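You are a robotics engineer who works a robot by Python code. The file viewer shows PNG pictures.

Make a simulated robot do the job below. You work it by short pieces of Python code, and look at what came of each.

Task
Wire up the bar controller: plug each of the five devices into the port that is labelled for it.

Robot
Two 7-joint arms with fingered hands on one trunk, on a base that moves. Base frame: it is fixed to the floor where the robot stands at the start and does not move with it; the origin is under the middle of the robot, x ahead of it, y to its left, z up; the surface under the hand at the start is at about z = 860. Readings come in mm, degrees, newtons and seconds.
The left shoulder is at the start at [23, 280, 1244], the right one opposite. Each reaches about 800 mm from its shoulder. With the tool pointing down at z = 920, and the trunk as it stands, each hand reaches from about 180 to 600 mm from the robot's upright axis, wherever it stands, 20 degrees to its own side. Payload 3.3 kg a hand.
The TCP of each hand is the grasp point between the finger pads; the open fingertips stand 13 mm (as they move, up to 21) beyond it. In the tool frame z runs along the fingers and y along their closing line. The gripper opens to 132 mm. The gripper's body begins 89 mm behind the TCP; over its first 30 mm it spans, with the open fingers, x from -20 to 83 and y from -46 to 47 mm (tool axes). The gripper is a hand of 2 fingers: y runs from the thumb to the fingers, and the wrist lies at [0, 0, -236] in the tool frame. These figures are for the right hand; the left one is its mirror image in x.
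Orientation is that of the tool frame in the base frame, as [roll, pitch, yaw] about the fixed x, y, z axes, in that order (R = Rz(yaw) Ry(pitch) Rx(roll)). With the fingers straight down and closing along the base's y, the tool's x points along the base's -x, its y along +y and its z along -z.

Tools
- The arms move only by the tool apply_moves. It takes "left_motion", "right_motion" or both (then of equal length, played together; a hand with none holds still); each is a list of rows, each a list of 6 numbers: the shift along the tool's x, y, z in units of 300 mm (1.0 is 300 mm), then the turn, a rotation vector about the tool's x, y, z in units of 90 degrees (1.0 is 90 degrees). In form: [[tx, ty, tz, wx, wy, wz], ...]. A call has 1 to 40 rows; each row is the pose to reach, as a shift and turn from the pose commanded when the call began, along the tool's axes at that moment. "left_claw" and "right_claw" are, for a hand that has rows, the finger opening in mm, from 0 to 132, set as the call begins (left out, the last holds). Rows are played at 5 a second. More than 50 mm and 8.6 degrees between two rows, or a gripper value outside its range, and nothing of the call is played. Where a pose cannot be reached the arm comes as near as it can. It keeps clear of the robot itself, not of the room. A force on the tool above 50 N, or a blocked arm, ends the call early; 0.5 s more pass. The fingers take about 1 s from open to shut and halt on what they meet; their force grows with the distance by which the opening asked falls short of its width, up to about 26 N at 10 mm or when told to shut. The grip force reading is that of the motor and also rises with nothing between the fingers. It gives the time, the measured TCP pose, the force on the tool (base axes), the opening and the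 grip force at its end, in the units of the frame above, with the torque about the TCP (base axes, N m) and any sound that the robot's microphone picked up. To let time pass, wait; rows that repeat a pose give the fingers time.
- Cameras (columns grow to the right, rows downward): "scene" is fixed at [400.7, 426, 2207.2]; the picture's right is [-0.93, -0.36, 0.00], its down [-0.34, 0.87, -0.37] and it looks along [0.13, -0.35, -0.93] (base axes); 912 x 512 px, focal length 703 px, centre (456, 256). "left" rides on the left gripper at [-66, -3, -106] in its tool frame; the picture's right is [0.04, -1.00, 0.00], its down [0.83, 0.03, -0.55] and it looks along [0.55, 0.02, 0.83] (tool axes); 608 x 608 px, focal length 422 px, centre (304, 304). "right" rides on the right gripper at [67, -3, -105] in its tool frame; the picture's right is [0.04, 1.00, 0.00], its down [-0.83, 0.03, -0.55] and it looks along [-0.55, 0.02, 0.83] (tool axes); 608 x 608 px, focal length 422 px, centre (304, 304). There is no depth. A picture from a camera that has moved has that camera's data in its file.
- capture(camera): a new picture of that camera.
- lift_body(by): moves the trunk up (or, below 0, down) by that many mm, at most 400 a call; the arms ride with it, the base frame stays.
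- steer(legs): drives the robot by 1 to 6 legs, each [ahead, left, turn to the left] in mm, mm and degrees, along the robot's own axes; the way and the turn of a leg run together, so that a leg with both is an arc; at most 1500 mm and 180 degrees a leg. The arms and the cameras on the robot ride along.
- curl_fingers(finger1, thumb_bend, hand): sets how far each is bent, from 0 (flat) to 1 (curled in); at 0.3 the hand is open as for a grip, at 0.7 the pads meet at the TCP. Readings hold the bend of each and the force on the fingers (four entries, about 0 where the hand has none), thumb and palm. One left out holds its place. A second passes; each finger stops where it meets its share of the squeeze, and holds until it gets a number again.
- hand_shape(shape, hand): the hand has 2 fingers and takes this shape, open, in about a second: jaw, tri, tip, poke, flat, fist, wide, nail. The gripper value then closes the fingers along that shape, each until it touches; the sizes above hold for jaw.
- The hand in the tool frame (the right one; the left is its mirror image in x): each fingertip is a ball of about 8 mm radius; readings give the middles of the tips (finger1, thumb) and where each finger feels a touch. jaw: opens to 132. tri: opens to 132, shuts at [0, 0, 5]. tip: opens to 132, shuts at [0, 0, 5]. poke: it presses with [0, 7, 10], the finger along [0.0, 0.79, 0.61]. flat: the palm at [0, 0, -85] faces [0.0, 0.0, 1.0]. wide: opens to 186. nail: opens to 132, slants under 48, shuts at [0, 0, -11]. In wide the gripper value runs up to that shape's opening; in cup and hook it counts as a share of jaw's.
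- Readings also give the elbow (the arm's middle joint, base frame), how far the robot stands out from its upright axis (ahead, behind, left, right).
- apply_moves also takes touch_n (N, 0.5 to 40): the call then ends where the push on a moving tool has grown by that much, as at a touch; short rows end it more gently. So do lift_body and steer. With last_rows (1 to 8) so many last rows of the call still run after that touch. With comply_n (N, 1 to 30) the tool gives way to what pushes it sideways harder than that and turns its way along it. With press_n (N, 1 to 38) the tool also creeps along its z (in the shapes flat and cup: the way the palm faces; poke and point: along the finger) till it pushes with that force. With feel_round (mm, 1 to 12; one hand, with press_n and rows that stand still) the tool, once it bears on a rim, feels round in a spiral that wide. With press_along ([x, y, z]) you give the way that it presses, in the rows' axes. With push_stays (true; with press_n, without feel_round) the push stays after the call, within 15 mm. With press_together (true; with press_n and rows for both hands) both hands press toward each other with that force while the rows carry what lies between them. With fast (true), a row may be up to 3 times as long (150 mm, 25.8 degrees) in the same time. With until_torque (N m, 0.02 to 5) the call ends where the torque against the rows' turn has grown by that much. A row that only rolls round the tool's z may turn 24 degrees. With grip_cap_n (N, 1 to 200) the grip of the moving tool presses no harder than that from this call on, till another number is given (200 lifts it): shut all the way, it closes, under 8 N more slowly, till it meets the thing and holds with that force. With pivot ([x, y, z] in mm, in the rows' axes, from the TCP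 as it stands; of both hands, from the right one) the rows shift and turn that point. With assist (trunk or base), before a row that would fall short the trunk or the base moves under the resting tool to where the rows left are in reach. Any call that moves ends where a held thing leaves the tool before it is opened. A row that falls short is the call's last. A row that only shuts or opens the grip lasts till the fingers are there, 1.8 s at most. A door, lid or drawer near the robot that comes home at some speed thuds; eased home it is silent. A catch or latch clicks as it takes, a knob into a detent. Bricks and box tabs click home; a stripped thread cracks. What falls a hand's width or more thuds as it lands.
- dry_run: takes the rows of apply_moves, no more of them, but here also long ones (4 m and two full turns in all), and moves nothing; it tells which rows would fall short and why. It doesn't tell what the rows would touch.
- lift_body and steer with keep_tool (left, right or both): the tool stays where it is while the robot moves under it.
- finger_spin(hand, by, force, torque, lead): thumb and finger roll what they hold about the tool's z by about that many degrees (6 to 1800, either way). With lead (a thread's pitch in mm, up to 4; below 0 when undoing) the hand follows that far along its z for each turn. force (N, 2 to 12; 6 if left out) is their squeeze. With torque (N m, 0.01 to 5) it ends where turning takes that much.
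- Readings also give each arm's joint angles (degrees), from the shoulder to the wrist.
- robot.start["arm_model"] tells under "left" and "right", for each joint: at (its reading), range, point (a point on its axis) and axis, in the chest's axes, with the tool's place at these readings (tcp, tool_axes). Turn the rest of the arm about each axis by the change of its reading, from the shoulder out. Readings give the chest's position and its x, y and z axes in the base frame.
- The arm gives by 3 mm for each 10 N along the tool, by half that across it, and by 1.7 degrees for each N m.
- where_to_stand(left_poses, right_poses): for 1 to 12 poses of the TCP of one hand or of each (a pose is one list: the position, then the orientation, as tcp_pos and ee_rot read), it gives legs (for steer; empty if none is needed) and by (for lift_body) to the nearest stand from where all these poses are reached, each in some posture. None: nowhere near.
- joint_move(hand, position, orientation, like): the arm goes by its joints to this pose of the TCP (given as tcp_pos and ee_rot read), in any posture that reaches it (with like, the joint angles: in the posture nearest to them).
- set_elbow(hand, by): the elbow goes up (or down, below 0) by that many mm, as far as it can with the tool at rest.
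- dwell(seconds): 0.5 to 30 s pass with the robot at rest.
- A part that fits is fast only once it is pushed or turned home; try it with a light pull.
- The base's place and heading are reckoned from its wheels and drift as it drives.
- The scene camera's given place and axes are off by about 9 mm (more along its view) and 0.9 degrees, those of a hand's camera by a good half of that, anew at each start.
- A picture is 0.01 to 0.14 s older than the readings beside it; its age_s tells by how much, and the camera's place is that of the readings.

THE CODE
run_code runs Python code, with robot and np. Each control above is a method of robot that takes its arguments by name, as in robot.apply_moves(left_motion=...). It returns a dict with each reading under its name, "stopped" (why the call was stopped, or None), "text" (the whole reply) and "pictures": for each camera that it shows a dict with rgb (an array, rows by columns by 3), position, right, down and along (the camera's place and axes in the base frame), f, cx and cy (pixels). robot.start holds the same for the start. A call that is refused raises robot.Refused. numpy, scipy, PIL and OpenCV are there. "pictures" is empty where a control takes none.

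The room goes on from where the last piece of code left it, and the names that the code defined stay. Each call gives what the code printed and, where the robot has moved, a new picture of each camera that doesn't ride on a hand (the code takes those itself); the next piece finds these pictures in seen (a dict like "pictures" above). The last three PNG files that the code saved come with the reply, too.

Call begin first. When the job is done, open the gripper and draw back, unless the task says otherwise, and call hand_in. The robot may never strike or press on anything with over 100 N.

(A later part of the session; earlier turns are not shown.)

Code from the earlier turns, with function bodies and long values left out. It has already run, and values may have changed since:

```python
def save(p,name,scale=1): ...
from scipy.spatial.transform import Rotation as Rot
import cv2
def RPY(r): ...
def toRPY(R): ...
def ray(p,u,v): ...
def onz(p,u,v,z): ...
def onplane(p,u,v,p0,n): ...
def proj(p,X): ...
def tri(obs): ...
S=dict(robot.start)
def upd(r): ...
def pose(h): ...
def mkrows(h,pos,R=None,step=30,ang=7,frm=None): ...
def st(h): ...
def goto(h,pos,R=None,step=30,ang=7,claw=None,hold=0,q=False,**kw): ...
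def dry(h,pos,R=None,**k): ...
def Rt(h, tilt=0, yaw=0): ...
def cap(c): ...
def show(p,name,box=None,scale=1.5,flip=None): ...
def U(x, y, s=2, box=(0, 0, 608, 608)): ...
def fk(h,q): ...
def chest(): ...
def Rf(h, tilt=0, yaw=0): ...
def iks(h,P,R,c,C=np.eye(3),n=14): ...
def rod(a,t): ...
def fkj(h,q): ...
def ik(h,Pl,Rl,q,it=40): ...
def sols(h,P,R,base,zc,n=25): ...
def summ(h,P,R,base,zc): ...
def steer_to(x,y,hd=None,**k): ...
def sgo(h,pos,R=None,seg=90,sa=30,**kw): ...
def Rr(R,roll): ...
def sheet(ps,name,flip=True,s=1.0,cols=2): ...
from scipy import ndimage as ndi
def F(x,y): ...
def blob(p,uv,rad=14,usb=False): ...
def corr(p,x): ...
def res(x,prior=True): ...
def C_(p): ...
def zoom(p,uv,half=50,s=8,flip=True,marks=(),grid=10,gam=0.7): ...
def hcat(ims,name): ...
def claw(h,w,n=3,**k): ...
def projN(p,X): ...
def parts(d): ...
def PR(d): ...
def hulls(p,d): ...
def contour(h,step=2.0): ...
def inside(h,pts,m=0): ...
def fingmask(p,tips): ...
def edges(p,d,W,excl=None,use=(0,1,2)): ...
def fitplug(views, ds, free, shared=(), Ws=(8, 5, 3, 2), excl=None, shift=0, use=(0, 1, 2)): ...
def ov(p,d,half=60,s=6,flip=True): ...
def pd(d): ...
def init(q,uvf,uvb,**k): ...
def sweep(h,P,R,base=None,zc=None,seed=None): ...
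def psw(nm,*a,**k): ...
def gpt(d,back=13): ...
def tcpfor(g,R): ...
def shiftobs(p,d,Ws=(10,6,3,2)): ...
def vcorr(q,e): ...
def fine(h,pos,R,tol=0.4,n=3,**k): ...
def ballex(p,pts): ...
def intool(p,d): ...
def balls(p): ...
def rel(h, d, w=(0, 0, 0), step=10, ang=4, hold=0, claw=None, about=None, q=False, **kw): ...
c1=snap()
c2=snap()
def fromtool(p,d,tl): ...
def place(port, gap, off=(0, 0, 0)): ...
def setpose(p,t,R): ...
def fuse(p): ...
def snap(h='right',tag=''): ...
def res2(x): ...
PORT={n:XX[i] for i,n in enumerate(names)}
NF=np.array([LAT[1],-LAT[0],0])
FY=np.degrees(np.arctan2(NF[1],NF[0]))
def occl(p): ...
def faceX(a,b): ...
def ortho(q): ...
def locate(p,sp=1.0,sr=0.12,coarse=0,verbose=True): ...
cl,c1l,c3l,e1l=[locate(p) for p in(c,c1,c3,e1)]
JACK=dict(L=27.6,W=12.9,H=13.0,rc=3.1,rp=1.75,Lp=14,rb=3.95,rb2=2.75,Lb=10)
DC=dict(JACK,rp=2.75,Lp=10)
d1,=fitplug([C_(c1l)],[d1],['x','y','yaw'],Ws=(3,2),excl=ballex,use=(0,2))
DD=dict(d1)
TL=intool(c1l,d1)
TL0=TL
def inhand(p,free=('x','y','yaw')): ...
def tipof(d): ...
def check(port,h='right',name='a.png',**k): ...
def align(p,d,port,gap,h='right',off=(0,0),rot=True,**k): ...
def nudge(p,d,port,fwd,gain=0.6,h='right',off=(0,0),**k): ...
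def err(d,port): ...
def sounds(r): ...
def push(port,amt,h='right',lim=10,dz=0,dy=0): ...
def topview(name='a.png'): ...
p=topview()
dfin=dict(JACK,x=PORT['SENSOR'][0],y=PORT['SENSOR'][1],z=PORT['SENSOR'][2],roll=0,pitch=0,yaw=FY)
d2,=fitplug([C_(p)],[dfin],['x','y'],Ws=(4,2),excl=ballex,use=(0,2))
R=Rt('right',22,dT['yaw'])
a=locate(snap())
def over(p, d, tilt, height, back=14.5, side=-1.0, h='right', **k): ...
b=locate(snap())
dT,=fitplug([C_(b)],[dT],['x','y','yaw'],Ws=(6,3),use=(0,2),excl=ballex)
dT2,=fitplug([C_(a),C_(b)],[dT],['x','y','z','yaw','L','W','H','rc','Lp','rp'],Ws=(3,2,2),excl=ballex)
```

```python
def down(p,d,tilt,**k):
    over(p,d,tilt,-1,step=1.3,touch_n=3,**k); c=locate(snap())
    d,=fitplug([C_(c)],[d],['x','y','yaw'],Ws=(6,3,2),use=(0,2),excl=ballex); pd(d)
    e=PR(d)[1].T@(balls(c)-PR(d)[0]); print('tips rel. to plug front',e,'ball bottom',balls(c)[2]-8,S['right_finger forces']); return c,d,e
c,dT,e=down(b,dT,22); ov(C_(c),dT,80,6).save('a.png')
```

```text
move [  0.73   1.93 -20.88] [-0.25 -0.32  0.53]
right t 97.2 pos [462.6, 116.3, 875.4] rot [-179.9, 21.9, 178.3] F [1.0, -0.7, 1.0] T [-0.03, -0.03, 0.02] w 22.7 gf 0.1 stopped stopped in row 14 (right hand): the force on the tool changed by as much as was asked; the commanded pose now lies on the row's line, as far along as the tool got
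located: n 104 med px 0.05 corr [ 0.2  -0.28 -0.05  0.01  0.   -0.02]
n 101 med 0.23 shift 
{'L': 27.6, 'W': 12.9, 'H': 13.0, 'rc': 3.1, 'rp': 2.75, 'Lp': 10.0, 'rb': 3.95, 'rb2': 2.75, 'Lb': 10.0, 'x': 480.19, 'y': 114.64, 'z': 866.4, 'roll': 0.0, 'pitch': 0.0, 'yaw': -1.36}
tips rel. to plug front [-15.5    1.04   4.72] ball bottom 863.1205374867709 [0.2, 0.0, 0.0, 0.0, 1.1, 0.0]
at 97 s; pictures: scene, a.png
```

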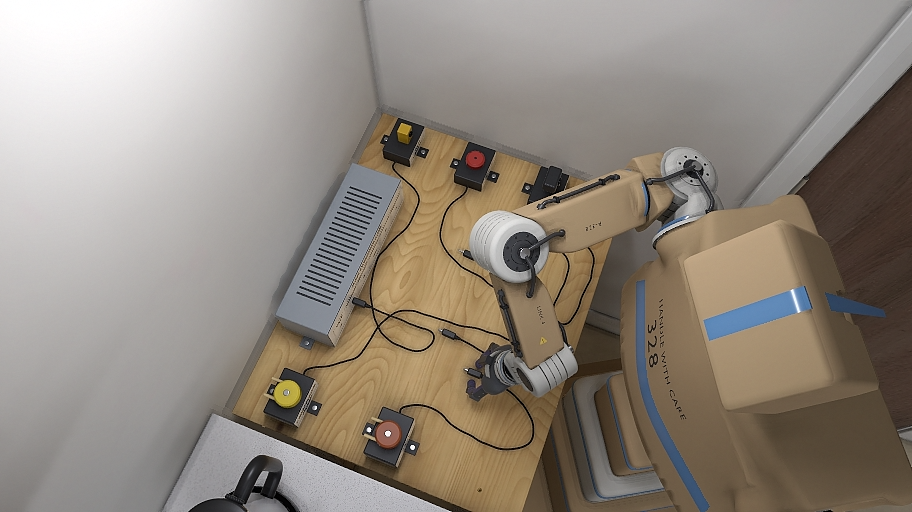

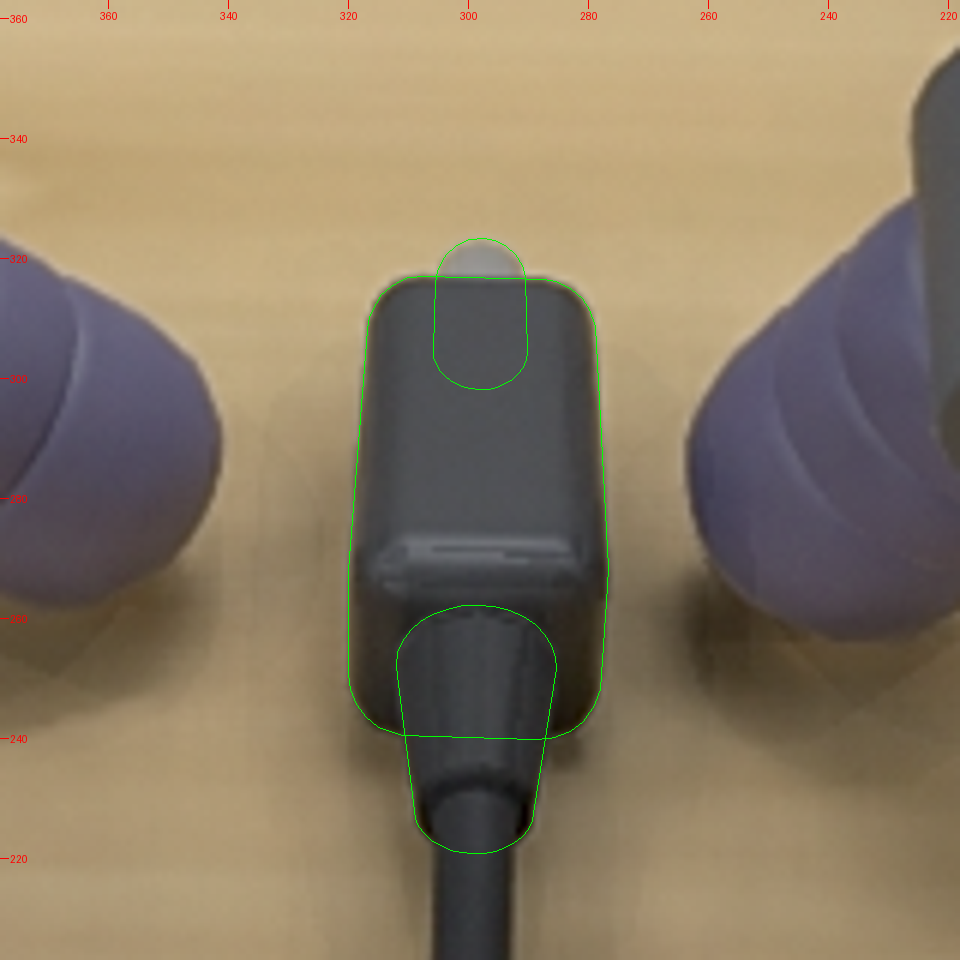

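```python
DC['Lp']=9.7; dT['Lp']=9.7
def grab(c,d,e,back=14.5,side=-0.5,dz=0):
    global DD,TL,c1,c2
    Rp=PR(d)[1]; rel('right',Rp@[-back-e[0],side-e[1],0]+[0,0,dz],hold=1)
    claw('right',0,n=6); c1=locate(snap())
    d,=fitplug([C_(c1)],[d],['x','y','yaw'],Ws=(6,3,2),use=(0,2),excl=ballex); pd(d)
    DD=dict(d); TL=intool(c1,d); print('TL',TL[0],toRPY(TL[1]))
    rel('right',[3,0,12],step=4); rel('right',[14,0,22],step=8,hold=1); c2=snap(); print(S['right_finger forces'])
    hcat([ov(C_(p),fromtool(p,DD,TL),65,6) for p in(c1,c2)],'a.png')
grab(c,dT,e,dz=-0.3)
```

```text
right t 97.9 pos [463.3, 113.3, 876.1] rot [180.0, 21.8, 178.1] F [0.6, 0.1, -0.1] T [-0.03, 0.02, 0.02] w 22.7 gf 0.2 stopped None
claw 0 8.5 [[0.0, 11.9, 5.6], [0.1, -11.4, 3.7]] [0.68, 0.68] gf 25.9 [23.8, 0.1, 0.0, 0.0, 23.8, 0.0] None
located: n 100 med px 0.05 corr [ 0.01  0.87  0.12  0.04 -0.01  0.04]
n 30 med 0.26 shift 
{'L': 27.6, 'W': 12.9, 'H': 13.0, 'rc': 3.1, 'rp': 2.75, 'Lp': 9.7, 'rb': 3.95, 'rb2': 2.75, 'Lb': 10.0, 'x': 481.17, 'y': 115.54, 'z': 866.4, 'roll': 0.0, 'pitch': 0.0, 'yaw': -2.06}
TL [-12.97   1.32  15.86] [ 179.94  -21.87 -179.75]
right t 101.2 pos [465.5, 113.7, 888.9] rot [180.0, 21.8, 178.1] F [0.1, -0.5, 0.3] T [-0.03, -0.04, -0.01] w 8.5 gf 26.2 stopped None
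right t 102.4 pos [481.1, 112.1, 910.9] rot [180.0, 21.7, 178.1] F [-0.1, 0.5, -0.7] T [0.01, 0.0, -0.02] w 8.5 gf 26.5 stopped None
[23.8, 0.0, 0.0, 0.1, 23.7, 0.0]
at 103 s; pictures: scene, a.png
```

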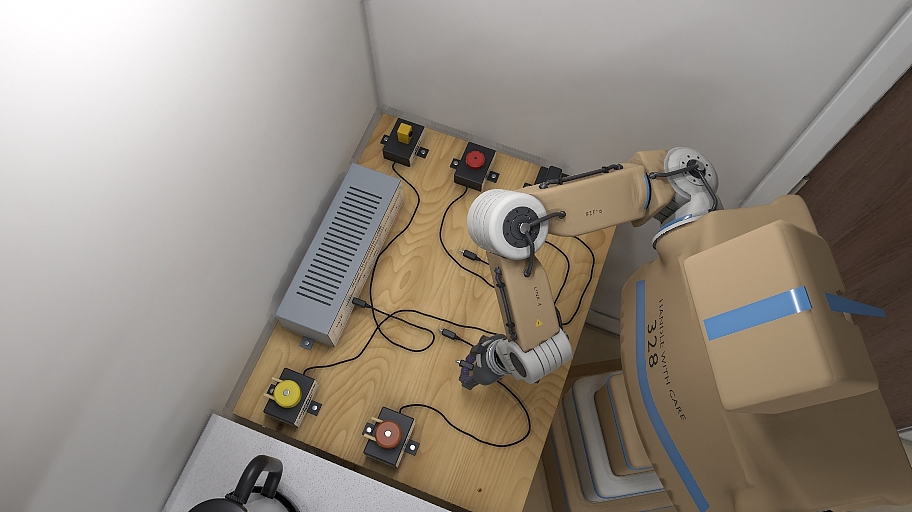

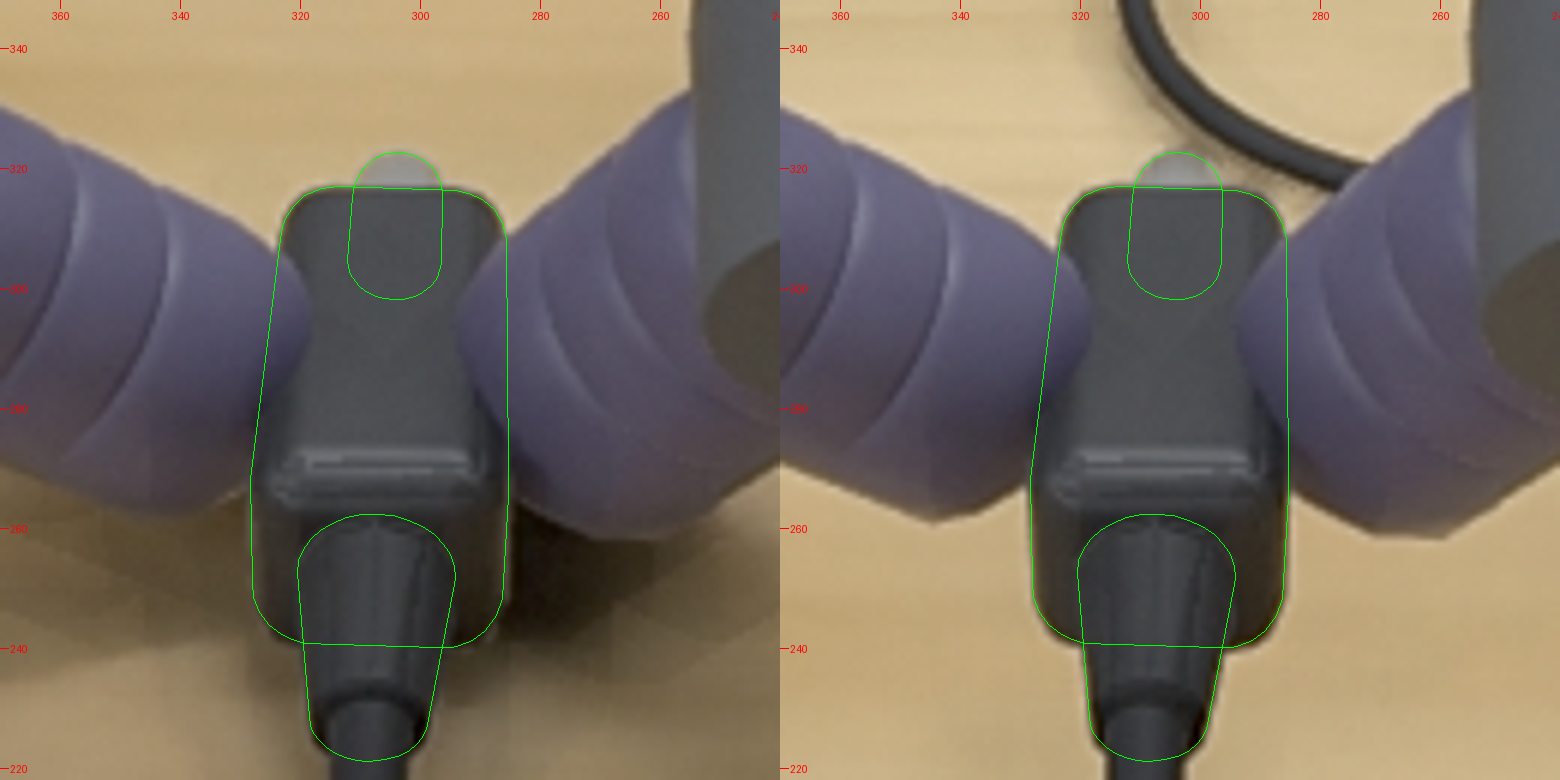

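```python
x,=fitplug([C_(c)],[dT],['x','y','z','yaw'],Ws=(3,2),use=(0,2),excl=ballex); print('before closing',x['z'],intool(c,x)[0])
for p_ in (c1,c2):
    x,=fitplug([C_(p_)],[fromtool(p_,DD,TL)],['x','y','z','yaw'],Ws=(3,2,2),use=(0,2),excl=ballex); print(x['z'],intool(p_,x)[0],toRPY(intool(p_,x)[1]))
x3,=fitplug([C_(c3l)],[fromtool(c3l,dict(d1),TL0)],['x','y','z','yaw'],Ws=(3,2,2),use=(0,2),excl=ballex); print('sensor',intool(c3l,x3)[0],TL0[0])
hcat([ov(C_(c2),x,65,6)],'a.png')
```

```text
n 102 med 0.21 shift 
before closing 866.3835471841642 [-12.63  -0.9   15.19]
n 30 med 0.05 shift 
867.3131125674038 [-12.17   1.33  14.55] [ 180.    -21.87 -179.91]
n 54 med 0.12 shift 
901.7126529729395 [-11.9    1.24  14.16] [ 179.95  -21.87 -179.77]
n 55 med 0.18 shift 
sensor [-12.72   0.7   13.28] [-13.09   1.17  13.8 ]
at 103 s; pictures: a.png
```

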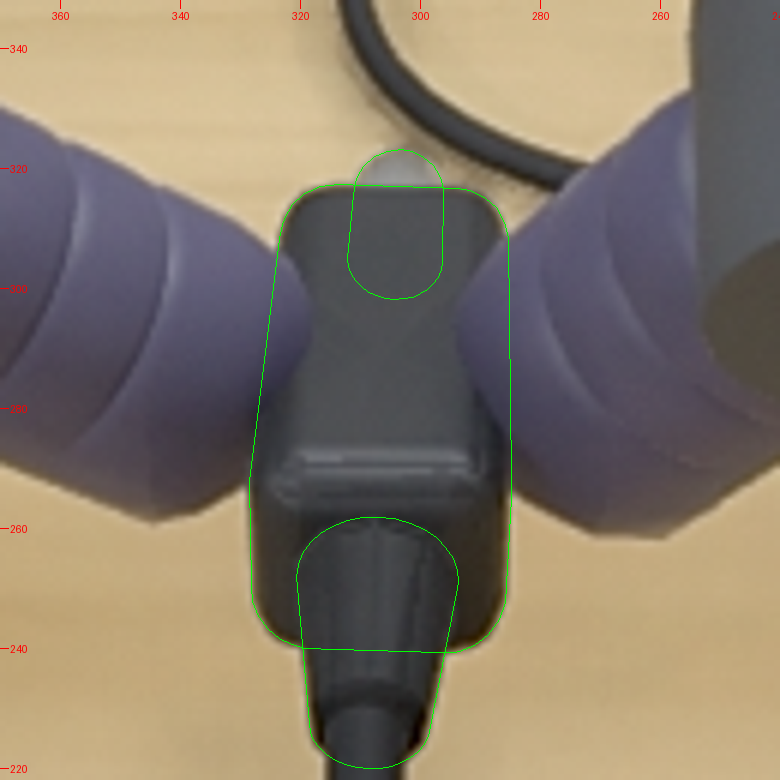

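```python
TL=(np.array([-12.05,1.28,14.4]),TL[1])
def occl(p):
    g=p['rgb'].mean(2); rgb=p['rgb'].astype(int); thr=min(100,0.62*np.median(g[330:420,250:360]) if g[330:420,250:360].mean()>40 else 100)
    m=((g<thr)|(rgb[...,2]>rgb[...,1]+10)).astype(np.uint8); m=cv2.morphologyEx(m,cv2.MORPH_OPEN,np.ones((9,9),np.uint8))
    lab,n=ndi.label(m); ar=ndi.sum(m,lab,range(1,n+1)); keep=np.r_[0,ar>900].astype(bool)
    return cv2.dilate(keep[lab].astype(np.uint8),np.ones((15,15),np.uint8))>0
P,R=place('TEA',18); P2,_=place('TEA',-12); dry('right',P2,R)
sgo('right',[660,128,918],R,step=12,seg=200)
sgo('right',P,R,step=8)
p,d=check('TEA'); align(p,d,'TEA',4); p,d=check('TEA'); show(p,'b.png',flip=True)
```

```text
every row is in reach
right fingertips at the last pose, as now bent (base frame): [[725.0, 139.0, 898.0], [725.0, 116.0, 899.0]]
right [659.5, 129.5, 919.1] [179.9, 22.0, -179.8] elbow [514.2, -50.9, 1291.0] q [102.8, 7.6, -125.7, 75.7, -62.9, -2.3, 99.5]
right [695.5, 124.4, 901.7] [179.9, 22.0, -179.8] elbow [515.9, -53.1, 1265.8] q [96.5, 8.4, -122.9, 63.0, -62.1, -3.0, 87.9]
located: n 31 med px 0.09 corr [-0.06 -0.11  1.03  0.08 -0.01  0.02]
n 52 med 0.05 shift 
in-hand change {'x': np.float64(-0.08), 'y': np.float64(0.01), 'yaw': np.float64(0.17)}
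tip rel. to port (depth, left, up) [-17.19   0.27  -0.23] roll,pitch,yaw err [ 0.16 -0.14  0.37]
move [13.18 -0.32  0.23] turn [-0.16  0.14 -0.37]
right t 109.0 pos [707.1, 126.6, 902.5] rot [180.0, 22.0, 179.7] F [0.1, -0.4, 0.0] T [0.03, -0.04, 0.0] w 8.5 gf 26.5 stopped None
located: n 23 med px 0.06 corr [ 0.49  0.64  1.24  0.03 -0.    0.01]
n 52 med 0.06 shift 
in-hand change {'x': np.float64(-0.11), 'y': np.float64(-0.0), 'yaw': np.float64(0.13)}
tip rel. to port (depth, left, up) [-4.8   2.17 -0.43] roll,pitch,yaw err [ 0.07 -0.12 -0.19]
at 109 s; pictures: scene, a.png, b.png
```

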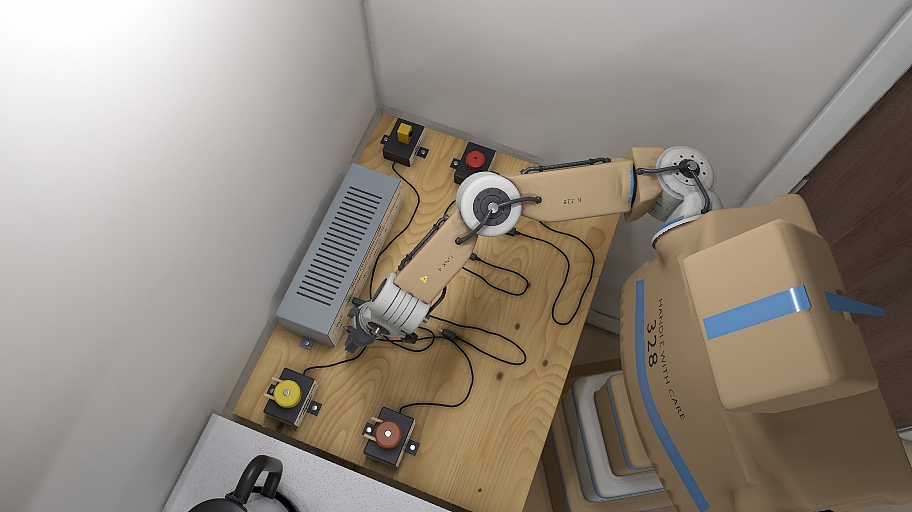

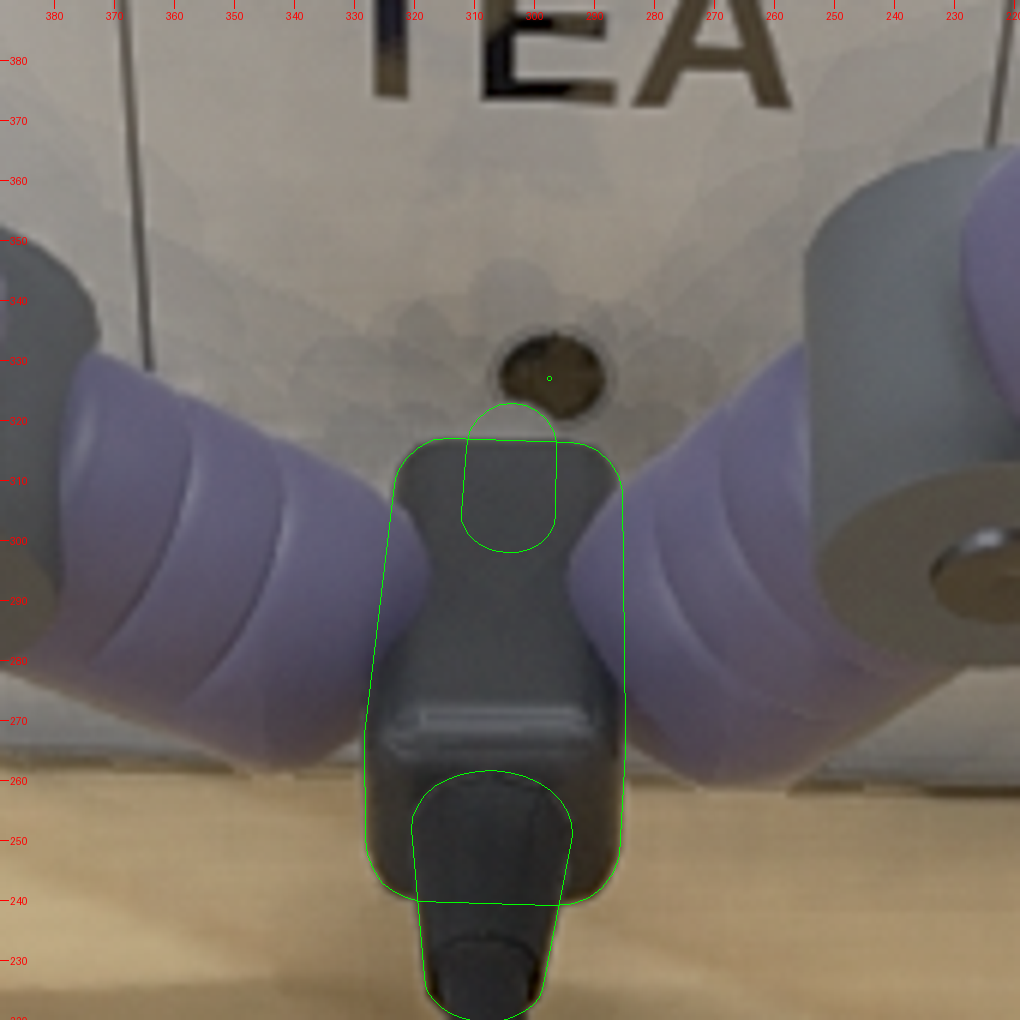

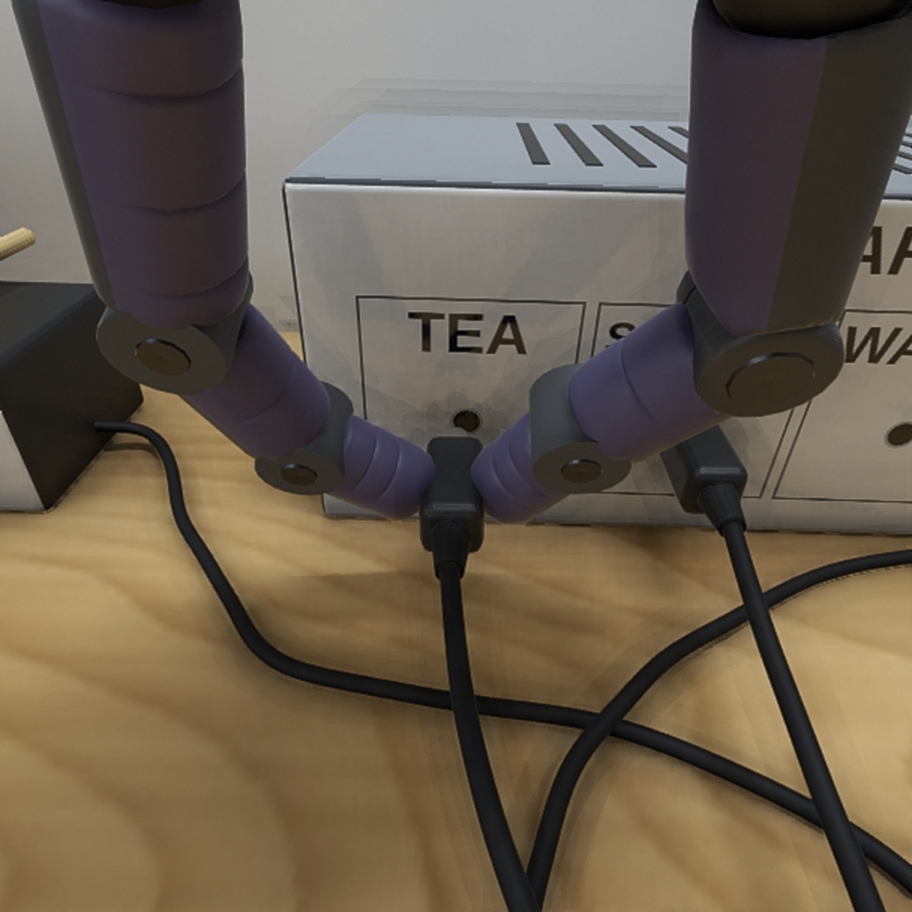

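```python
def centre(p,d,port,tol=0.55,n=6,gap=2,off=(0,0)):
    for i in range(n):
        e=err(d,port)
        if np.hypot(e[1]-off[0],e[2]-off[1])<tol and abs(e[0]+gap)<1.5: break
        nudge(p,d,port,(-gap-e[0])*0.8,gain=0.7,off=off,q=True); p,d=check(port)
    return p,d
p,d=centre(p,d,'TEA')
e=err(d,'TEA')
if np.hypot(e[1],e[2])<0.8:
    r=nudge(p,d,'TEA',6.5,gain=0.5,step=0.7,touch_n=5); print(sounds(r)); p,d=check('TEA')
```

```text
move [ 2.24 -1.53  0.3 ]
located: n 23 med px 0.08 corr [ 0.32 -0.16  1.05  0.07 -0.    0.01]
n 52 med 0.2 shift 
in-hand change {'x': np.float64(-0.11), 'y': np.float64(0.03), 'yaw': np.float64(0.19)}
tip rel. to port (depth, left, up) [-2.99 -0.22 -1.29] roll,pitch,yaw err [ 0.08 -0.14 -0.08]
move [0.79 0.15 0.9 ]
located: n 23 med px 0.09 corr [ 0.83  0.07  0.41  0.11 -0.    0.02]
n 52 med 0.23 shift 
in-hand change {'x': np.float64(-0.11), 'y': np.float64(0.04), 'yaw': np.float64(0.21)}
tip rel. to port (depth, left, up) [-2.84 -0.06 -1.01] roll,pitch,yaw err [ 0.09 -0.13 -0.06]
move [0.67 0.04 0.7 ]
located: n 23 med px 0.06 corr [-0.32 -0.46  0.53  0.05  0.   -0.02]
n 52 med 0.2 shift 
in-hand change {'x': np.float64(-0.14), 'y': np.float64(0.0), 'yaw': np.float64(0.14)}
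tip rel. to port (depth, left, up) [-2.16  0.32 -0.08] roll,pitch,yaw err [ 0.08 -0.09 -0.14]
move [ 6.5  -0.18  0.04]
right t 114.1 pos [715.9, 123.9, 902.5] rot [180.0, 22.0, 179.7] F [-0.9, -0.1, -0.1] T [0.02, 0.03, 0.01] w 8.1 gf 25.6 stopped stopped in row 11 (right hand): the force on the tool changed by as much as was asked; the commanded pose now lies on the row's line, as far along as the tool got
[]
located: n 23 med px 0.07 corr [-0.77  0.26  0.46  0.04  0.06 -0.03]
n 46 med 0.15 shift 
in-hand change {'x': np.float64(-0.15), 'y': np.float64(-0.26), 'yaw': np.float64(0.42)}
tip rel. to port (depth, left, up) [ 3.38 -0.17  0.01] roll,pitch,yaw err [ 0.06 -0.1   0.09]
at 114 s; pictures: scene, a.png
```

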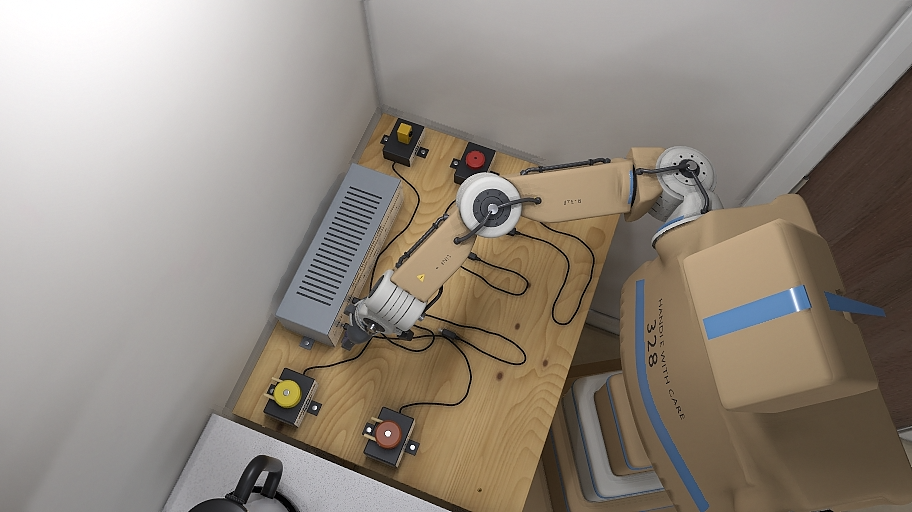

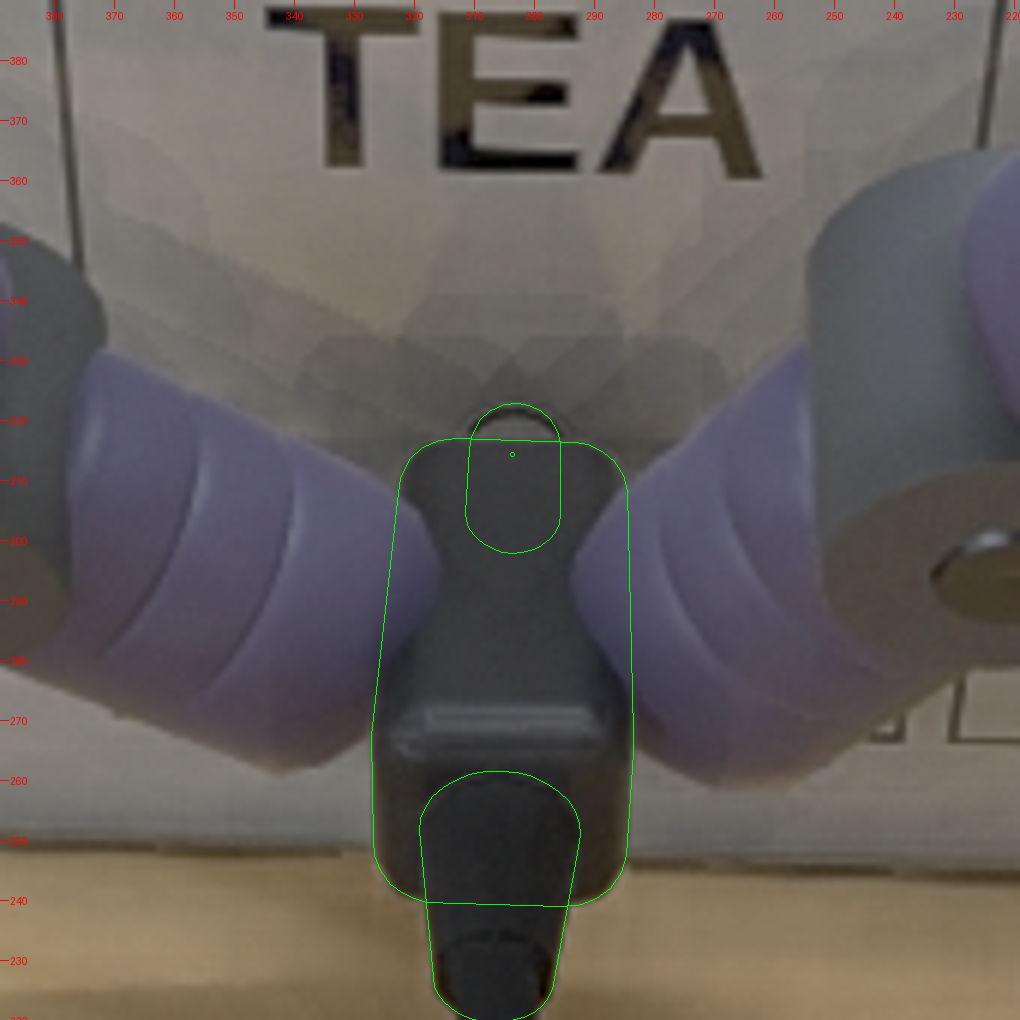

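```python
p,d=push('TEA',5,lim=14)
if not S['stopped']: p,d=push('TEA',3.5,lim=10)
```

```text
right t 116.5 pos [717.7, 125.2, 902.5] rot [180.0, 21.8, 179.9] F [-8.5, -1.3, 2.0] T [-0.01, 0.02, 0.01] w 8.2 gf 25.8 stopped None
[24.9, 0.1, 0.0, 0.0, 26.1, 0.0] [] ['left_mean force', 'right_mean force', 'right_touch', "right joints allow a turn about the tool's z of"]
located: n 21 med px 0.09 corr [ 0.33 -0.54  0.28  0.01  0.03 -0.03]
n 47 med 0.13 shift 
in-hand change {'x': np.float64(-0.51), 'y': np.float64(-0.45), 'yaw': np.float64(-0.1)}
tip rel. to port (depth, left, up) [ 4.94 -0.12  0.3 ] roll,pitch,yaw err [ 0.01  0.09 -0.33]
right t 118.4 pos [720.1, 123.8, 903.4] rot [-179.8, 21.6, 179.9] F [-10.0, -1.7, 1.4] T [0.0, 0.04, -0.06] w 8.1 gf 26.0 stopped None
[24.8, 0.1, 0.0, 0.0, 26.6, 0.1] [] ['left_mean force', 'right_mean force', 'right_touch', "right joints allow a turn about the tool's z of"]
located: n 18 med px 0.09 corr [-0.18 -0.02  0.3   0.05  0.02 -0.05]
n 46 med 0.23 shift 
in-hand change {'x': np.float64(-0.44), 'y': np.float64(-0.43), 'yaw': np.float64(-0.03)}
tip rel. to port (depth, left, up) [ 7.87 -0.    0.87] roll,pitch,yaw err [-0.06  0.26 -0.32]
at 118 s; pictures: scene, a.png
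```

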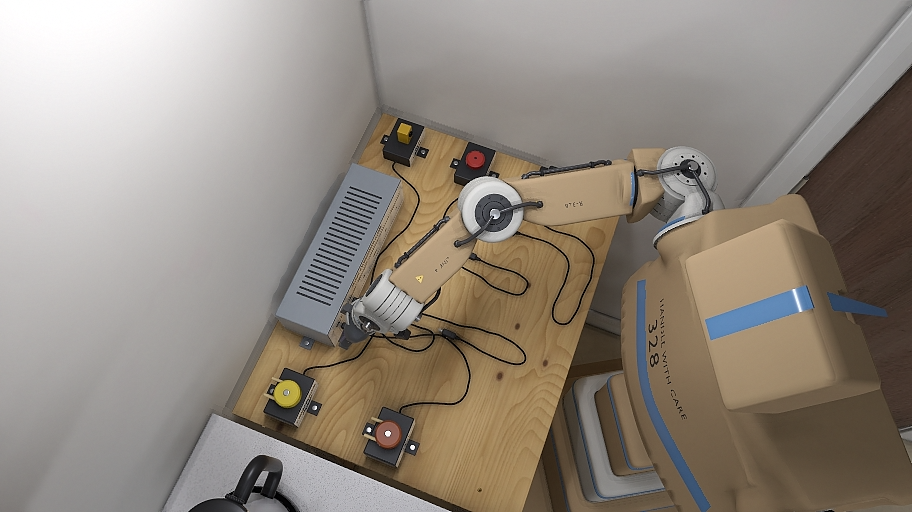

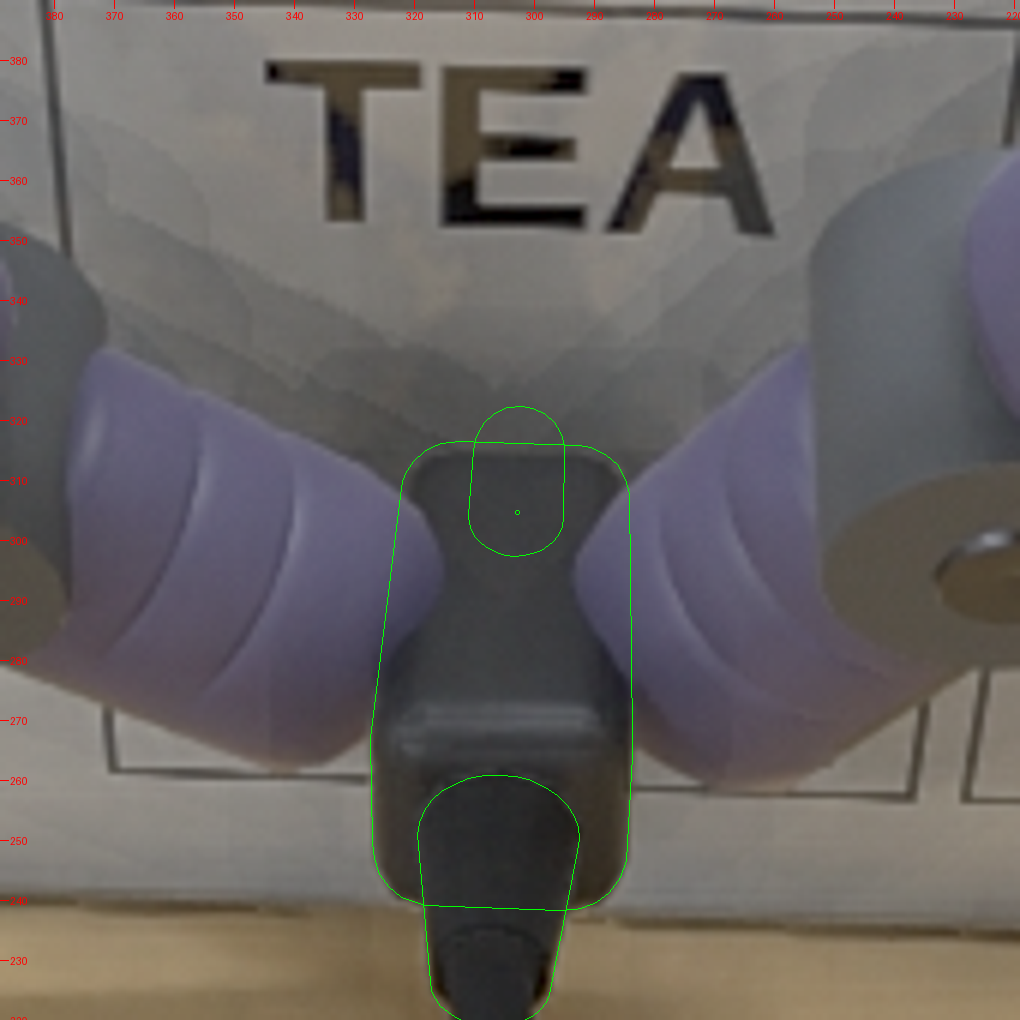

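```python
p,d=push('TEA',3.5,lim=10,dz=-1.2,dy=-0.3); print(S['right_mean force'])
```

```text
right t 120.4 pos [722.3, 124.7, 901.8] rot [-179.8, 21.6, 180.0] F [-12.3, -2.0, 2.1] T [-0.01, 0.07, -0.06] w 8.1 gf 26.4 stopped None
[25.2, 0.0, 0.1, 0.1, 27.4, 0.1] ['heard: snap'] ['left_mean force', 'right_mean force', 'right_touch', "right joints allow a turn about the tool's z of", 'heard']
located: n 21 med px 0.1 corr [ 0.18  0.24  0.81  0.02  0.02 -0.06]
n 47 med 0.12 shift 
in-hand change {'x': np.float64(-0.78), 'y': np.float64(-0.43), 'yaw': np.float64(0.2)}
tip rel. to port (depth, left, up) [ 9.91 -0.02 -0.04] roll,pitch,yaw err [-0.12  0.28 -0.01]
[-12.95, -1.75, 1.37]
at 120 s; pictures: scene, a.png
```

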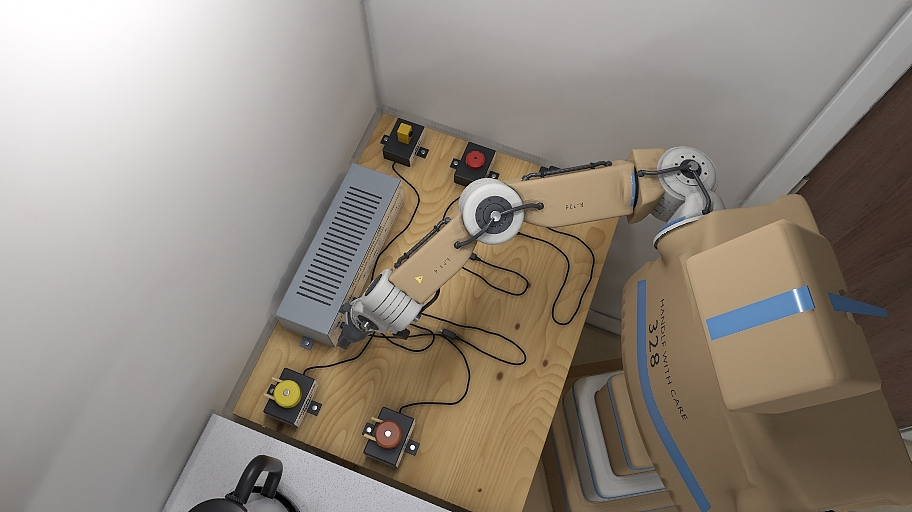

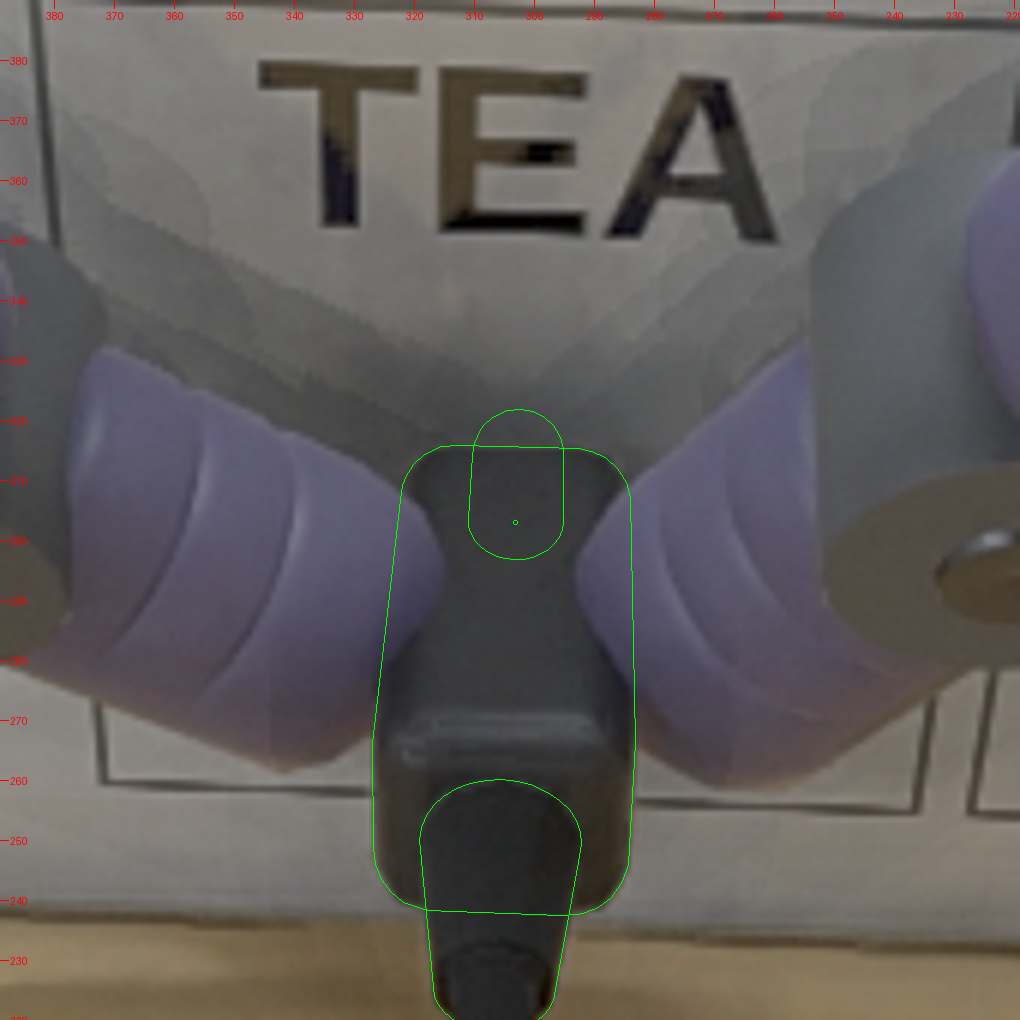

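```python
def release(port,model,back=4.5):
    rel('right',-NF*back,step=1.5,hold=2)
    claw('right',23,n=4)
    rel('right',[-12,0,30],step=8,hold=1)
    p=locate(snap()); show(p,'a.png',flip=True)
    df=dict(model,x=PORT[port][0],y=PORT[port][1],z=PORT[port][2],roll=0,pitch=0,yaw=FY)
    d2,=fitplug([C_(p)],[df],['x','y'],Ws=(4,2),excl=ballex,use=(0,2)); print('gap',PORT[port][0]-d2['x'],d2['y']-df['y'])
    ov(C_(p),df,70,6).save('b.png')
release('TEA',DC)
sgo('right',[660,110,975],Rt('right',20,0))
sgo('right',[545,60,965],Rt('right',12,0),seg=130)
a=locate(snap()); show(a,'c.png',flip=True)
```

```text
right t 121.5 pos [722.2, 123.1, 903.2] rot [-179.9, 21.9, 179.8] F [-4.3, -0.9, 1.5] T [-0.01, 0.0, 0.0] w 8.1 gf 25.8 stopped None
claw 23 23.3 [[0.0, 20.2, 5.3], [0.2, -19.7, 4.9]] [0.63, 0.63] gf 0.0 [0.0, 0.1, 0.0, 0.0, 0.0, 0.0] None
right t 125.2 pos [710.3, 124.5, 931.0] rot [-180.0, 22.0, 179.6] F [-0.6, -0.7, 0.3] T [-0.02, 0.0, 0.01] w 23.3 gf 0.1 stopped None
located: n 34 med px 0.09 corr [ 0.77 -0.25  1.52 -0.01 -0.02  0.07]
n 90 med 0.25 shift 
gap -0.0070578642995542396 -0.12100769505202891
right [661.3, 108.3, 977.9] [179.7, 20.1, -179.9] elbow [523.7, -90.2, 1316.3] q [106.2, 15.5, -114.6, 80.1, -73.5, -2.1, 94.3]
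right [546.7, 62.6, 966.2] [-179.9, 11.8, -179.9] elbow [525.3, -121.8, 1341.5] q [112.1, 21.0, -116.4, 111.8, -71.4, 1.3, 118.5]
located: n 153 med px 0.05 corr [-0.65 -0.62  0.11  0.07 -0.05 -0.05]
at 128 s; pictures: scene, a.png, b.png, c.png
```

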